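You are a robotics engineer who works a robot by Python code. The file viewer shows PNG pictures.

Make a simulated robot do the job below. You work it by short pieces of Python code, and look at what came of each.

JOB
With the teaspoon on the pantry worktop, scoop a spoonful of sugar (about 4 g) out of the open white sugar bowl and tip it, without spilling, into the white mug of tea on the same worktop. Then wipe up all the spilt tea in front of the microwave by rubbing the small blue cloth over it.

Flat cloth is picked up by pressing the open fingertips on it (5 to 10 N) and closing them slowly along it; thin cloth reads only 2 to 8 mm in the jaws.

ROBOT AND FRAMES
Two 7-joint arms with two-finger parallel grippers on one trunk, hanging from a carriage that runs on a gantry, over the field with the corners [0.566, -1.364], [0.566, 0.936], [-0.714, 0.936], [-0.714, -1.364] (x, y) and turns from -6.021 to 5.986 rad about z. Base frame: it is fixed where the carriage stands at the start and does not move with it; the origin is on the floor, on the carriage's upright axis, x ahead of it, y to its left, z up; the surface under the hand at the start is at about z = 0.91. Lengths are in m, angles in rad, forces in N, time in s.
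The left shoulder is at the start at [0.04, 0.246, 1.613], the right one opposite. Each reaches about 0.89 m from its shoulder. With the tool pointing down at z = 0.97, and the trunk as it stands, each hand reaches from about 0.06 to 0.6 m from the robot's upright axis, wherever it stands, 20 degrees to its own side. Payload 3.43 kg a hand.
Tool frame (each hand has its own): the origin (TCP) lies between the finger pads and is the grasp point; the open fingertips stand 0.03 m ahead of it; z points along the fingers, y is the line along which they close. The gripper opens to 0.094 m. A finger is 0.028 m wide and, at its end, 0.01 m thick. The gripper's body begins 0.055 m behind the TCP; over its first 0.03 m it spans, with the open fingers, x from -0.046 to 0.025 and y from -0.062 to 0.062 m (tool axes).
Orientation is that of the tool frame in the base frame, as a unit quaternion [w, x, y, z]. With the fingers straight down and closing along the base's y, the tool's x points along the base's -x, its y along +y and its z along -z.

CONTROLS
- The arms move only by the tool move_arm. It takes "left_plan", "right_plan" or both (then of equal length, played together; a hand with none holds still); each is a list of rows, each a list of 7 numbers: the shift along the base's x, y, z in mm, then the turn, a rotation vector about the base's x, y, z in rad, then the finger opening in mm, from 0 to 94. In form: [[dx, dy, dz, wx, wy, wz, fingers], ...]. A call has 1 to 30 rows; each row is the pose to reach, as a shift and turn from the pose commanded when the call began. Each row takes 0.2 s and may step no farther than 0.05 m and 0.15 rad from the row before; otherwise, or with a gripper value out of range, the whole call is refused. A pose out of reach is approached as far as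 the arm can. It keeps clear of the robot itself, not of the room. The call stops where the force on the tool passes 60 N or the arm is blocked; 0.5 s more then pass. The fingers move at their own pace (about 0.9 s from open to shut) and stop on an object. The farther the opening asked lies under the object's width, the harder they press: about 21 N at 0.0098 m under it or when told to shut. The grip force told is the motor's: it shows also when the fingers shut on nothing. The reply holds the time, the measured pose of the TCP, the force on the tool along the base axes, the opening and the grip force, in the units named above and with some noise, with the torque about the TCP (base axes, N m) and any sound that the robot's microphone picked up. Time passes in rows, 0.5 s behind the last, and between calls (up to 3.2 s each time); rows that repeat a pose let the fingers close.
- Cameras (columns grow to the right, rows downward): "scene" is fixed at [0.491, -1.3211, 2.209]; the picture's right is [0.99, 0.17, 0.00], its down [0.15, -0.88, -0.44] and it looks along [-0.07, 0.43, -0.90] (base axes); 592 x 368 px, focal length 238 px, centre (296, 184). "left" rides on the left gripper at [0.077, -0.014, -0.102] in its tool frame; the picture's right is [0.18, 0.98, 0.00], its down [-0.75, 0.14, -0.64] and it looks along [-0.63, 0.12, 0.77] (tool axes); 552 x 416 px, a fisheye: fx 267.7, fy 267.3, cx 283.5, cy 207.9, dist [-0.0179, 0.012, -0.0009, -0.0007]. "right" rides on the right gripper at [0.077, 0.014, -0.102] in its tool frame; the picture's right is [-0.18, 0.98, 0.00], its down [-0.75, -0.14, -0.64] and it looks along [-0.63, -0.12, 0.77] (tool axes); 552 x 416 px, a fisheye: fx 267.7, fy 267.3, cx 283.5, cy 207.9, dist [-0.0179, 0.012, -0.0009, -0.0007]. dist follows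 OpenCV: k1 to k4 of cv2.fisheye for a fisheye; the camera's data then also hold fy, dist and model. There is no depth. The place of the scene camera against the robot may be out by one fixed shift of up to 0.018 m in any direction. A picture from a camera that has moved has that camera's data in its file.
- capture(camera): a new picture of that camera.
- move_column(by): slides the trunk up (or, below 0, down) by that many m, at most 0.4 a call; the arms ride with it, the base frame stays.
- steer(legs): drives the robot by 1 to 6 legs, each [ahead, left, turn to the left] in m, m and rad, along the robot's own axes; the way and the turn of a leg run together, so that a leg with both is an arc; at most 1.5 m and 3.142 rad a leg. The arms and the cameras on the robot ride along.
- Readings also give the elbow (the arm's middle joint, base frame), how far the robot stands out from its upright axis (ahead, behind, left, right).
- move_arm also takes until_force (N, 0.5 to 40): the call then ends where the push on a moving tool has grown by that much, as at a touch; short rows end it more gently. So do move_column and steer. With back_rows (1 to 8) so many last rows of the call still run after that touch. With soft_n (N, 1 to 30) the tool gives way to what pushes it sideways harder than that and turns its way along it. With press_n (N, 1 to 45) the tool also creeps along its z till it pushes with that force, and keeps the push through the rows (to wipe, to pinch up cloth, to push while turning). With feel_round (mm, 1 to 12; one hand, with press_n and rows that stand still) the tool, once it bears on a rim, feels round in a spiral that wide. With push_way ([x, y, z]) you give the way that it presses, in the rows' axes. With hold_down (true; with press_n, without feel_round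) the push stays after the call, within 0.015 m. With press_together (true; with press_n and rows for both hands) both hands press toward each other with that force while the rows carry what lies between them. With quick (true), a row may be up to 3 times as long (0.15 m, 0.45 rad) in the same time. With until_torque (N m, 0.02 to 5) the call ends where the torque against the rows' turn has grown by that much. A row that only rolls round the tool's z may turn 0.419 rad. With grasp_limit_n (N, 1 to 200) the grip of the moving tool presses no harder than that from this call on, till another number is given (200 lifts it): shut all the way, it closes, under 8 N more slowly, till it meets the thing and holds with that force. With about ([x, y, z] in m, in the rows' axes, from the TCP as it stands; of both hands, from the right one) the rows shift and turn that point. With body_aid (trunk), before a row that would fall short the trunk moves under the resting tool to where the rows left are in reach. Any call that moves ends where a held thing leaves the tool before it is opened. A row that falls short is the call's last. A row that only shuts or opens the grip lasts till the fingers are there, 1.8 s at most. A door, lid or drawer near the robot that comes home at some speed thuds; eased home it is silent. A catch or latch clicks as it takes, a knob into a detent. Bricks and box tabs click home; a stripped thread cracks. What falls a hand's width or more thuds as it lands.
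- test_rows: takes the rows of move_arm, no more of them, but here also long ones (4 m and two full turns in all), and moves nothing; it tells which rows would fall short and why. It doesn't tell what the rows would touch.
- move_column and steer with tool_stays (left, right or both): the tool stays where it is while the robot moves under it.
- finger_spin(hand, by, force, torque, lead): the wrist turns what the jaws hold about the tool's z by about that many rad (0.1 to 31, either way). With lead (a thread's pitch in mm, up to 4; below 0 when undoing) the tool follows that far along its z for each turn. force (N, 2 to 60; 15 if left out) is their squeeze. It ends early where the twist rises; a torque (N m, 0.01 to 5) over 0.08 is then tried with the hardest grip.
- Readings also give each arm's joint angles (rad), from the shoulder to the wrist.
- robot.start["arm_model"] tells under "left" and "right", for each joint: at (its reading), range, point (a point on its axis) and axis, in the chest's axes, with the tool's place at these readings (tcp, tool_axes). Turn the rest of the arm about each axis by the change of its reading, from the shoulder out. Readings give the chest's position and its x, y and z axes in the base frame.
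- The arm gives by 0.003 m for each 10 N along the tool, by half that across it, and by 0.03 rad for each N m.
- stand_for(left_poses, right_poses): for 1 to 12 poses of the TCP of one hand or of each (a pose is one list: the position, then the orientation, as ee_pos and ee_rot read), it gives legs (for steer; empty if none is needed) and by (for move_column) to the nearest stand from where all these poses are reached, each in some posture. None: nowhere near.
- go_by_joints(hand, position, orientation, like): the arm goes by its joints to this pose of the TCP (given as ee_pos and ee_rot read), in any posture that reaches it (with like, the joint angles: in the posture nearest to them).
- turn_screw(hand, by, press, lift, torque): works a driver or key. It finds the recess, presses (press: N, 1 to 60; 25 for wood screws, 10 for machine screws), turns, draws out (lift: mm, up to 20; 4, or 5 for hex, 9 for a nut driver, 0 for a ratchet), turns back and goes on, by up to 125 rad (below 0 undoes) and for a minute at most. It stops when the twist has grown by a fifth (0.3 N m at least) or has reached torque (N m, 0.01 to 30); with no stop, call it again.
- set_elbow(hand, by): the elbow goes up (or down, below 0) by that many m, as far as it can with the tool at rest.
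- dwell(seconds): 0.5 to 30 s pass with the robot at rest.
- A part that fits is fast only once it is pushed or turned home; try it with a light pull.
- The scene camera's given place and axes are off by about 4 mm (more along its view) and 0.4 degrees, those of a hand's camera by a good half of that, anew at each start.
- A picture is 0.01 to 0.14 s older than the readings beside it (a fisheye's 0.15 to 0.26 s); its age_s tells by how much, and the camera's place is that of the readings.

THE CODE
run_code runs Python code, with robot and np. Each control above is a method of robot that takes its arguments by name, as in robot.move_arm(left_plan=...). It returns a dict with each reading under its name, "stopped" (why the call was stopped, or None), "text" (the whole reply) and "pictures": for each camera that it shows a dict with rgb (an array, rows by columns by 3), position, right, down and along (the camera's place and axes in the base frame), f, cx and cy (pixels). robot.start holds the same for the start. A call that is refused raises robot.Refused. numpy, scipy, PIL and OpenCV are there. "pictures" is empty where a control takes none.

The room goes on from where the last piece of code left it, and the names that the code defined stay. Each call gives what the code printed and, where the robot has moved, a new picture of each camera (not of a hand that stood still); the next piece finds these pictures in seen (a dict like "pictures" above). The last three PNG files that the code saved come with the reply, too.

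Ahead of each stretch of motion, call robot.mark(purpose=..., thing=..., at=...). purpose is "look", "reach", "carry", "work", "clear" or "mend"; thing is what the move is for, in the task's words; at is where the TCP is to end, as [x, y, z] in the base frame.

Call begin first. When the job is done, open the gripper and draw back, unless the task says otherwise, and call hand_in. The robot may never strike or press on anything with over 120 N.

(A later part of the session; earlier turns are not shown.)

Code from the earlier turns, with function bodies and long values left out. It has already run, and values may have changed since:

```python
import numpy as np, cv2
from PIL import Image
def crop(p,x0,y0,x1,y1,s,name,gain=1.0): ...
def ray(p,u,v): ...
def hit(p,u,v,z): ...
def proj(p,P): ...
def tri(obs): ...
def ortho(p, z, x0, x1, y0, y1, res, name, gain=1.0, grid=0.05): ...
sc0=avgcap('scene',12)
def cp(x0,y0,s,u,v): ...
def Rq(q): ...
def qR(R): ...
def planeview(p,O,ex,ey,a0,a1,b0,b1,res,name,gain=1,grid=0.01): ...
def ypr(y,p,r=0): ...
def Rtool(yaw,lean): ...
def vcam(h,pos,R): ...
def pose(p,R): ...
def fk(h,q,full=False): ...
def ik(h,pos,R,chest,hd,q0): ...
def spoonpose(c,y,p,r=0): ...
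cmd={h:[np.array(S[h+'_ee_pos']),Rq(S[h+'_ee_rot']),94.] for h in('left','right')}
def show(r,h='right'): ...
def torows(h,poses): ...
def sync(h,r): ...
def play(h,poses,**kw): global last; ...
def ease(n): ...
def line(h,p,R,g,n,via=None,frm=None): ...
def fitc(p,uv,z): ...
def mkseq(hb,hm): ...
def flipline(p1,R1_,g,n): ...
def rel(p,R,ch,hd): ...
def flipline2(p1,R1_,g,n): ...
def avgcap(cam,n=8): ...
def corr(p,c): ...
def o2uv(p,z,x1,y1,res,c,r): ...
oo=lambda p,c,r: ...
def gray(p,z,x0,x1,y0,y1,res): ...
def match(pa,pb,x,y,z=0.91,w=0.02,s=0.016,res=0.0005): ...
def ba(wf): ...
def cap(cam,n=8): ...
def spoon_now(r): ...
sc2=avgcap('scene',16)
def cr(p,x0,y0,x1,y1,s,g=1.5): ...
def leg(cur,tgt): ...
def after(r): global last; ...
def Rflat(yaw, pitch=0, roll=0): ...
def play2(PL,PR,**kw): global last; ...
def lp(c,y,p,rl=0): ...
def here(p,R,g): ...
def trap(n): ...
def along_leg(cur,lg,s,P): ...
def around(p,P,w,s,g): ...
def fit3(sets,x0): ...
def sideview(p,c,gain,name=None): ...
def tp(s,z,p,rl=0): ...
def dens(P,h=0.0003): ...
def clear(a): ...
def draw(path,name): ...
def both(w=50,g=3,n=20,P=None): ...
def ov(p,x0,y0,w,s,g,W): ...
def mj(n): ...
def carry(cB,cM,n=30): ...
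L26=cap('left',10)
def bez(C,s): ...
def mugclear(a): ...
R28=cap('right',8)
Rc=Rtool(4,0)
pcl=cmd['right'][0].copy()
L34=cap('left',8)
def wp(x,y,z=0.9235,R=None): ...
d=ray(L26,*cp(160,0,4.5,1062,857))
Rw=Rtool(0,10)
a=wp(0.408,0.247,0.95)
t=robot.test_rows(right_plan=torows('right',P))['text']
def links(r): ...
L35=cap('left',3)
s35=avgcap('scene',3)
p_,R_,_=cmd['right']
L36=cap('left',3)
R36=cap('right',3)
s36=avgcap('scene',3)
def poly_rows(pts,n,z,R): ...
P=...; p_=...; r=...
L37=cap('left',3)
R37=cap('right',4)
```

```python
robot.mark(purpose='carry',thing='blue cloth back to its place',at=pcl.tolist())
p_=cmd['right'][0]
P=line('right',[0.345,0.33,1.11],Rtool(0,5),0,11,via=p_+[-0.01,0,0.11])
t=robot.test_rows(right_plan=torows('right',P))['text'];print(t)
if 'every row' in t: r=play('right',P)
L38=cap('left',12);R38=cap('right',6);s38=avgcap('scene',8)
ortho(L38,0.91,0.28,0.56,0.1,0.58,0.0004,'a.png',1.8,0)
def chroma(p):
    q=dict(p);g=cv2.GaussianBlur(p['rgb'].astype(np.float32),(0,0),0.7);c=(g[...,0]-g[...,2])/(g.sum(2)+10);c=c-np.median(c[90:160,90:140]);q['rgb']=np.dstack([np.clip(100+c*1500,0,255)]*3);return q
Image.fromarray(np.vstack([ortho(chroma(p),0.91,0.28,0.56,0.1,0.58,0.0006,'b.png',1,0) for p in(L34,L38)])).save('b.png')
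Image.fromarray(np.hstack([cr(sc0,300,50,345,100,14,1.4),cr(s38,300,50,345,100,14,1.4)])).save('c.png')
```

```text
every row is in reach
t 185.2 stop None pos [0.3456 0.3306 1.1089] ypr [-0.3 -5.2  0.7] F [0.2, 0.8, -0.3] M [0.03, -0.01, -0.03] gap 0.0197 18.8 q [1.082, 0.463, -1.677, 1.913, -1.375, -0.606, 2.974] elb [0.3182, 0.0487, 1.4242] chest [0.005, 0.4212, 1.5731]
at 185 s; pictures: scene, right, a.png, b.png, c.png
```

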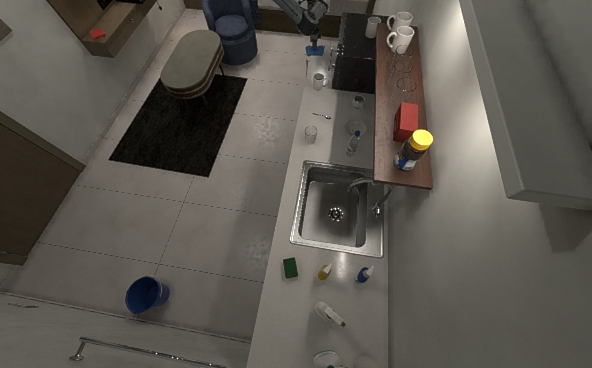

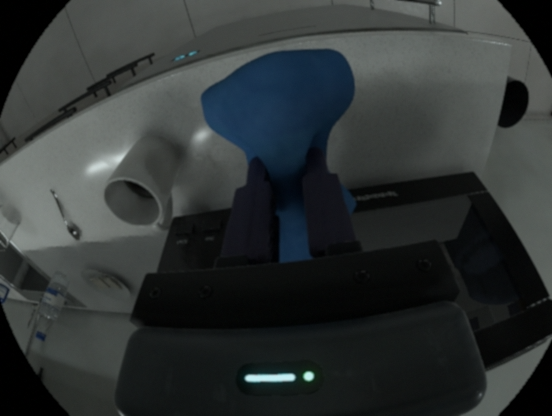

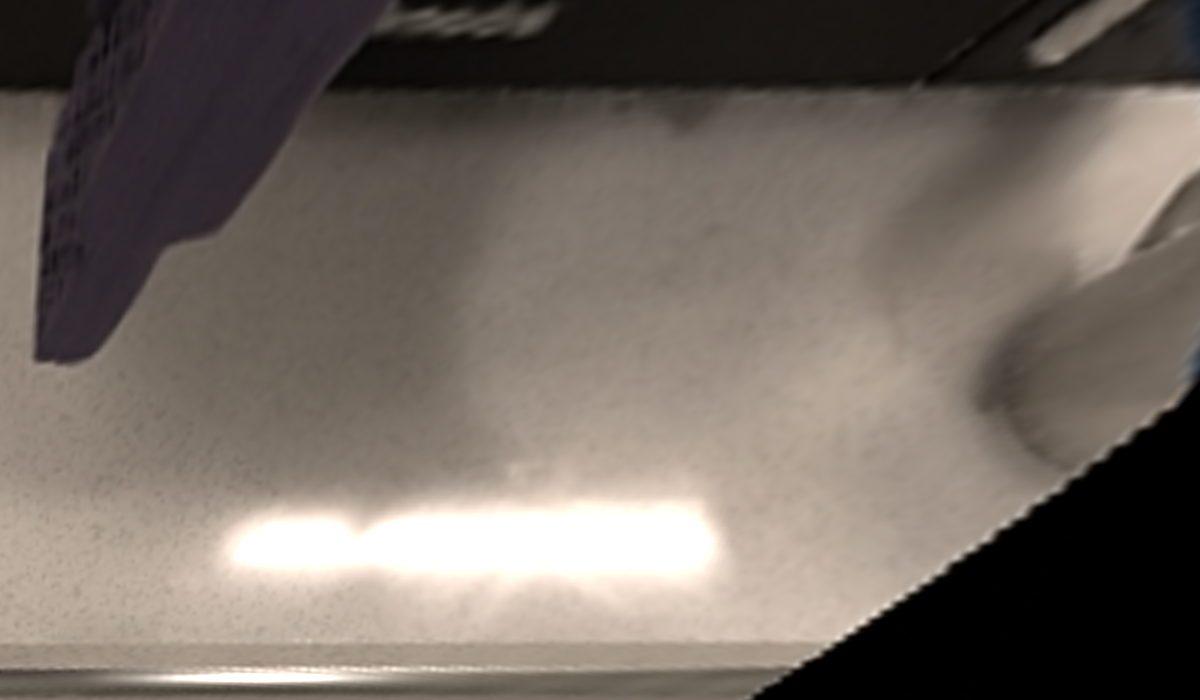

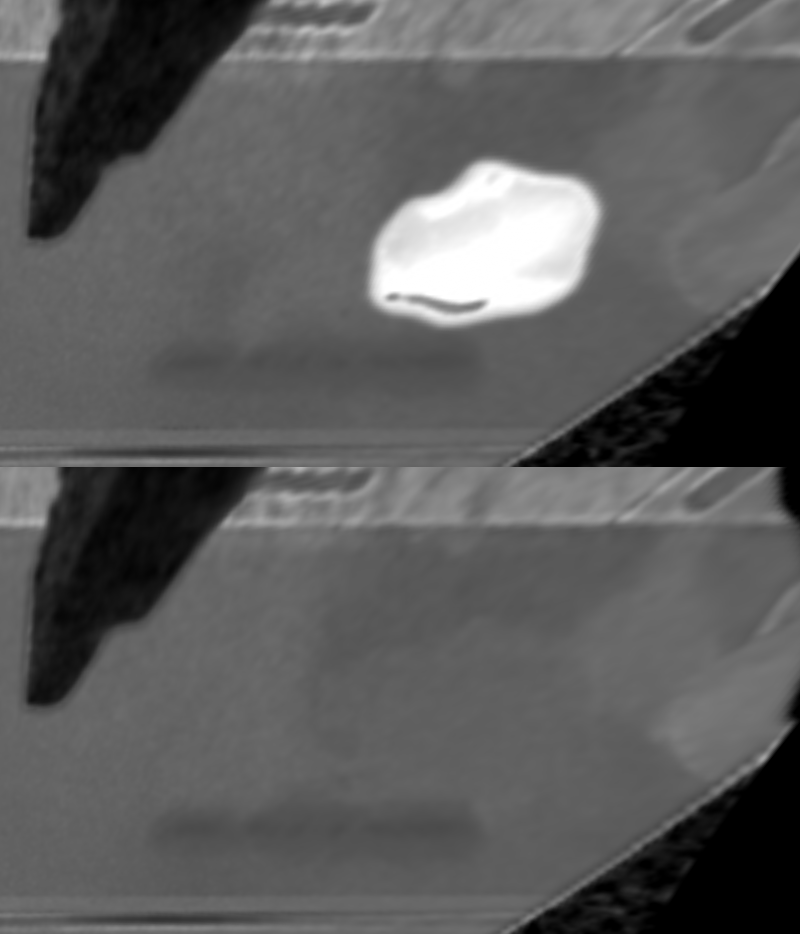

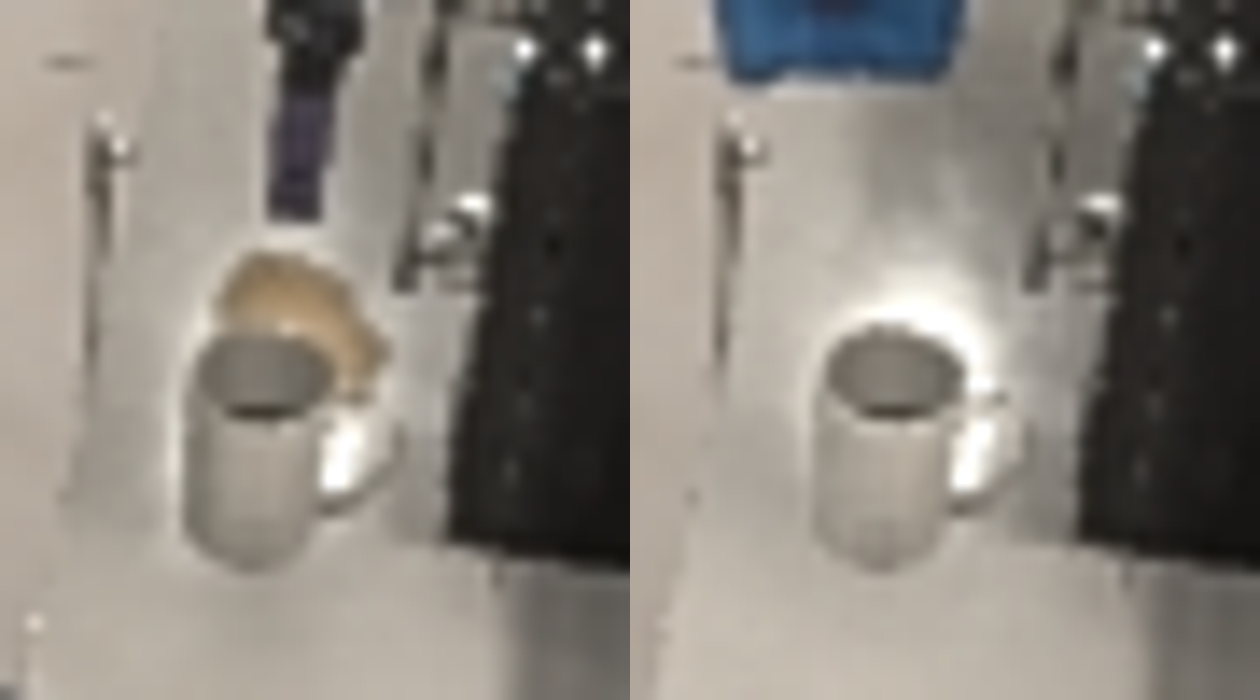

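```python
cur=np.array(r['robot x, y, heading']);m1=np.array([-0.07,0.30,0.0]);m2=np.array([-0.04,-0.58,0.0]);m3=np.array([0.096,-0.915,-0.4])
r=after(robot.steer(legs=[leg(cur,m1),leg(m1,m2),leg(m2,m3)]))
if not r['stopped']:
    P=line('right',pcl+[0,0,0.025],Rc,0,13,via=[0.42,-1.39,1.09])
    t=robot.test_rows(right_plan=torows('right',P))['text'];print(t)
    if 'every row' in t:
        r=play('right',P)
        r=play('right',[(pcl+[0,0,0.025-0.004*i],Rc,0) for i in range(1,7)],until_force=3)
```

```text
t 193.2 stop None pos [ 0.377  -1.1256  1.108 ] ypr [-22.3  -5.1   0.4] F [-0.3, -0.3, -1.2] M [-0.03, 0.01, 0.2] gap 0.0195 18.5 q [1.082, 0.461, -1.677, 1.911, -1.377, -0.606, 2.972] elb [0.2428, -1.3798, 1.4203] chest [0.0967, -0.9159, 1.5716]
left [0.4525, -0.7953, 1.1171] [0.3837, -0.4889, 1.3627] base [0.0991, -0.9136, -0.4] out [0.421, 0.094, 0.59, 0.433] trunk [-0.726, 0.055]
every row is in reach
t 196.5 stop None pos [ 0.4249 -1.4124  0.9786] ypr [ 3.7 -0.2  0.2] F [-0.6, 0.2, -0.5] M [0.0, -0.02, -0.16] gap 0.0195 18.8 q [1.066, 0.621, -1.82, 1.045, -0.895, -0.093, 1.55] elb [0.203, -1.4144, 1.4258] chest [0.0964, -0.9167, 1.5739]
t 198.3 stop stopped in row 6 (right hand): the force on the tool changed by as much as was asked; the commanded pose now lies on the row's line, as far along as the tool got pos [ 0.4265 -1.4125  0.9598] ypr [ 3.8 -0.2  0.2] F [0.7, -0.5, 2.1] M [-0.01, -0.01, -0.14] gap 0.0195 18.5 q [1.031, 0.578, -1.822, 0.962, -0.864, -0.072, 1.517] elb [0.2061, -1.4033, 1.413] chest [0.0965, -0.9168, 1.5739]
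at 198 s; pictures: scene, right, left
```

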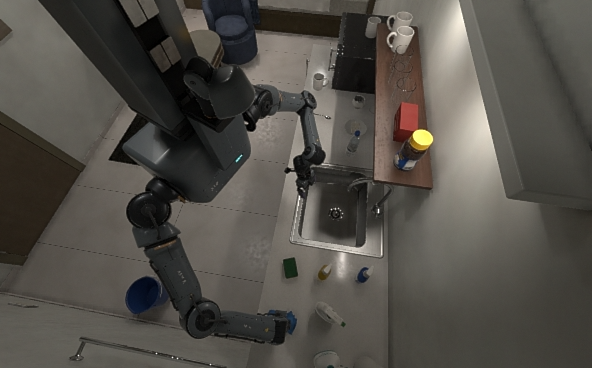

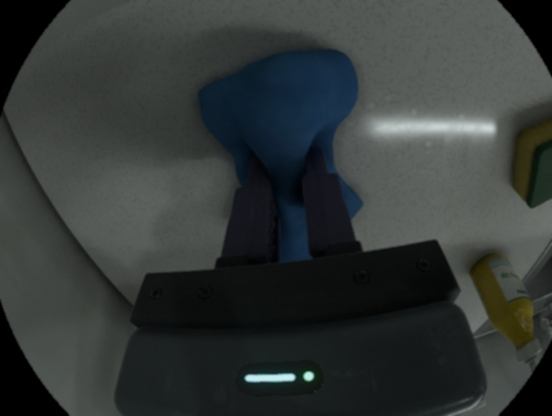

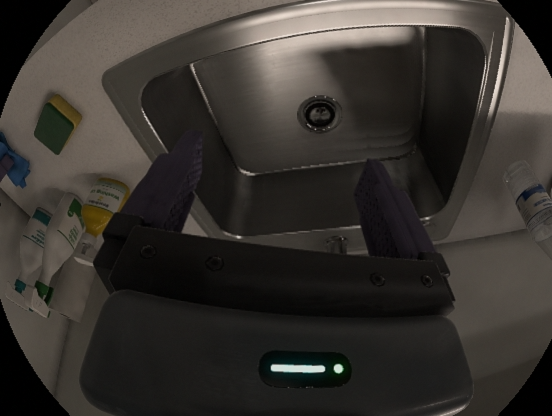

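```python
p_=cmd['right'][0];pe=np.array([0.40,-1.36,1.08])
robot.mark(purpose='clear',thing='small blue cloth',at=pe.tolist())
P=[(p_,Rc,g) for g in(26,36,46,56,66)]+line('right',pe,Rtool(4,5),94,9,via=p_+[0,0,0.1],frm=(p_,Rc,66))
t=robot.test_rows(right_plan=torows('right',P))['text'];print(t)
if 'every row' in t: r=play('right',P)
sE=avgcap('scene',10);RE=cap('right',6)
Image.fromarray(np.hstack([cr(sc2,250,0,450,368,3.5,1.4),cr(sE,250,0,450,368,3.5,1.4)])).save('a.png')
Image.fromarray(np.hstack([cr(sc0,298,55,380,160,9,1.5),cr(sE,298,55,380,160,9,1.5)])).save('b.png')
ortho(R28,0.91,0.33,0.86,-0.14,0.22,0.0005,'c.png',2.0,0)
```

```text
every row is in reach
t 206.7 stop None pos [ 0.3987 -1.362   1.0799] ypr [ 4.2 -4.9 -0.1] F [0.1, -0.7, 0.1] M [0.01, 0.01, 0.0] gap 0.0926 0.1 q [1.166, 0.878, -1.733, 1.632, -1.018, -0.304, 1.778] elb [0.1448, -1.4681, 1.4769] chest [0.0966, -0.9158, 1.5732]
at 207 s; pictures: scene, right, a.png, b.png, c.png
```

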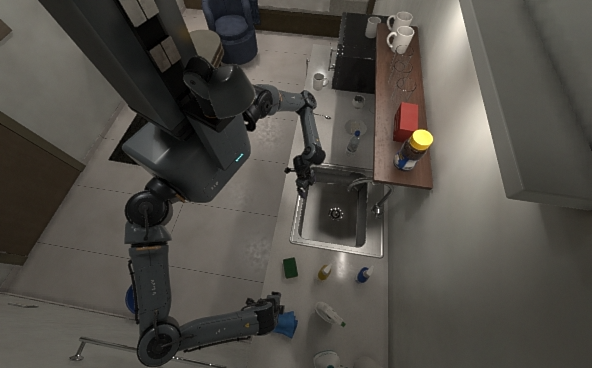

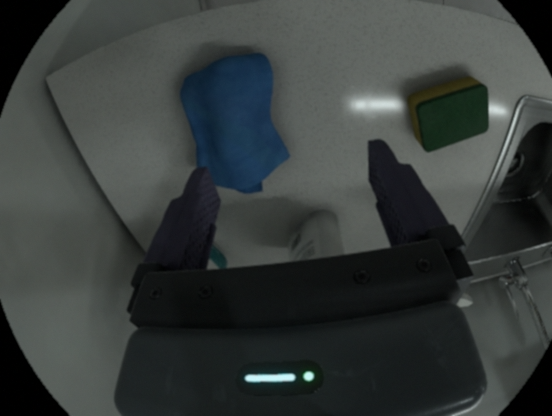

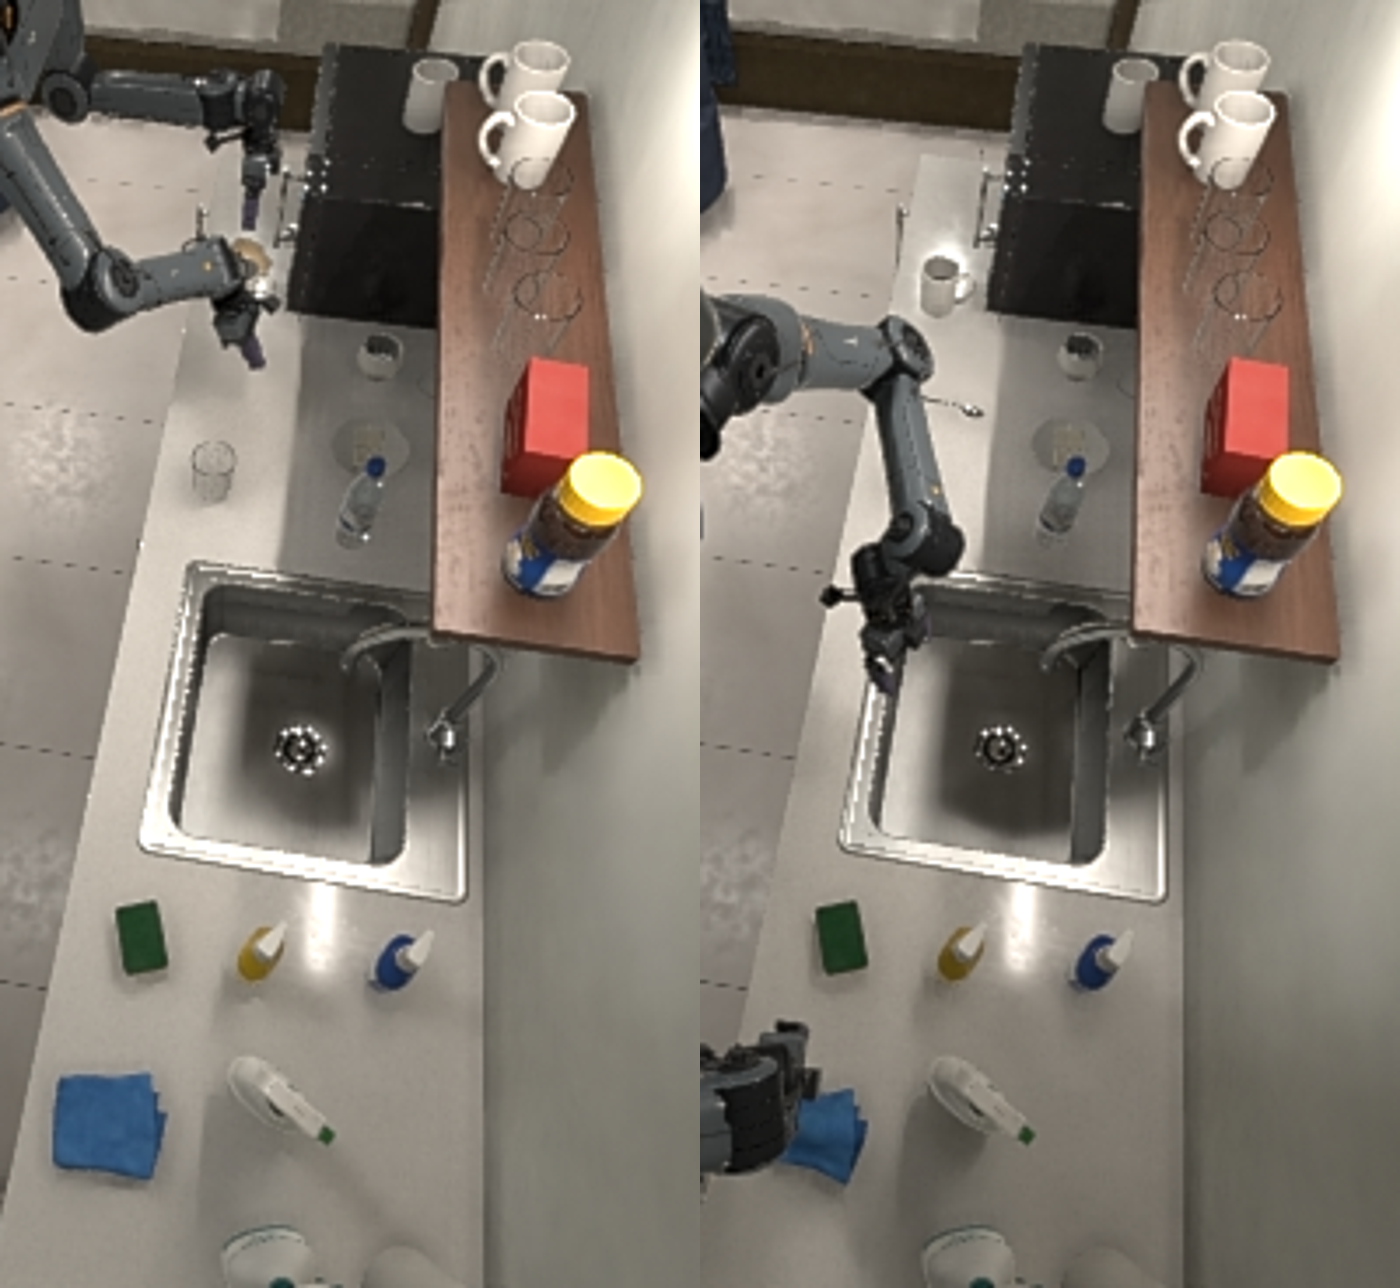

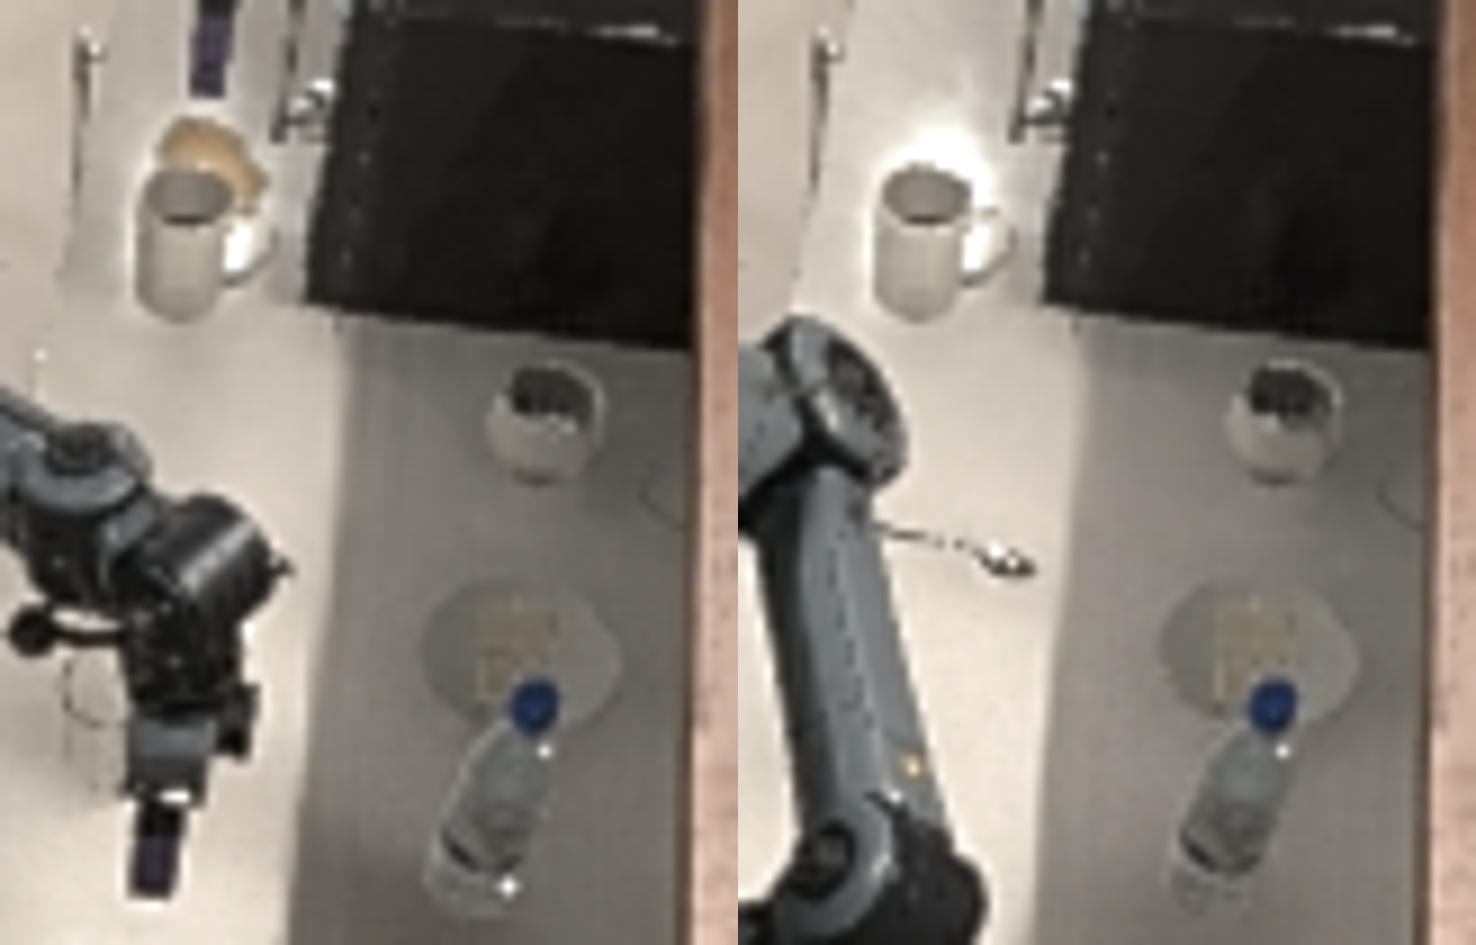

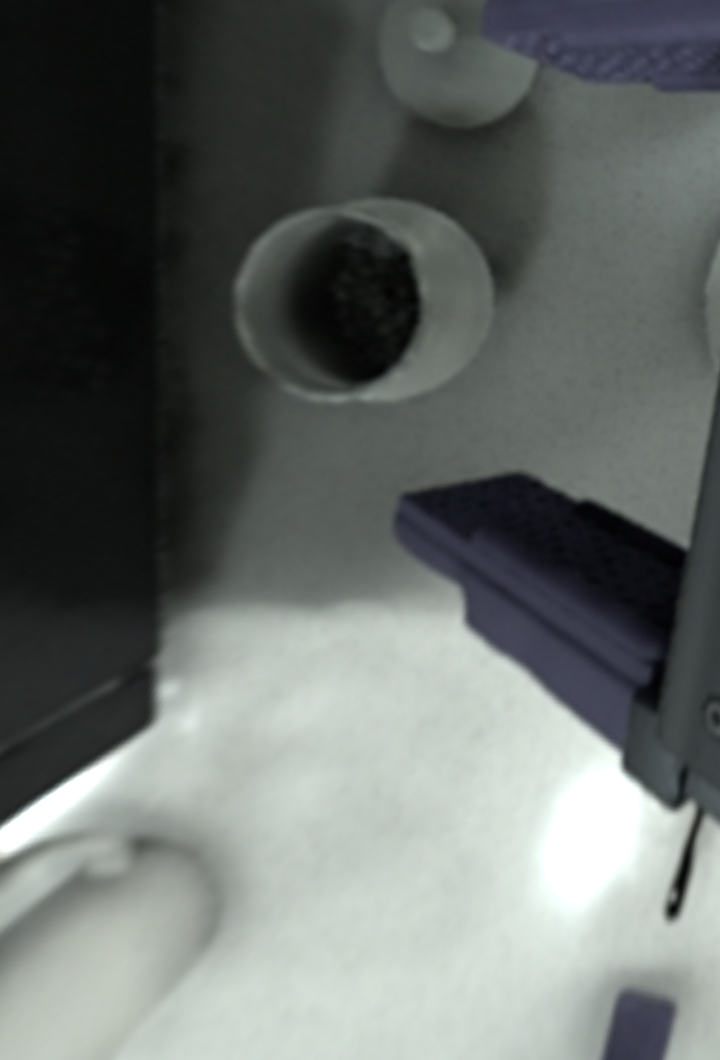

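Request:
hand_in()

```text
Handed in.
```

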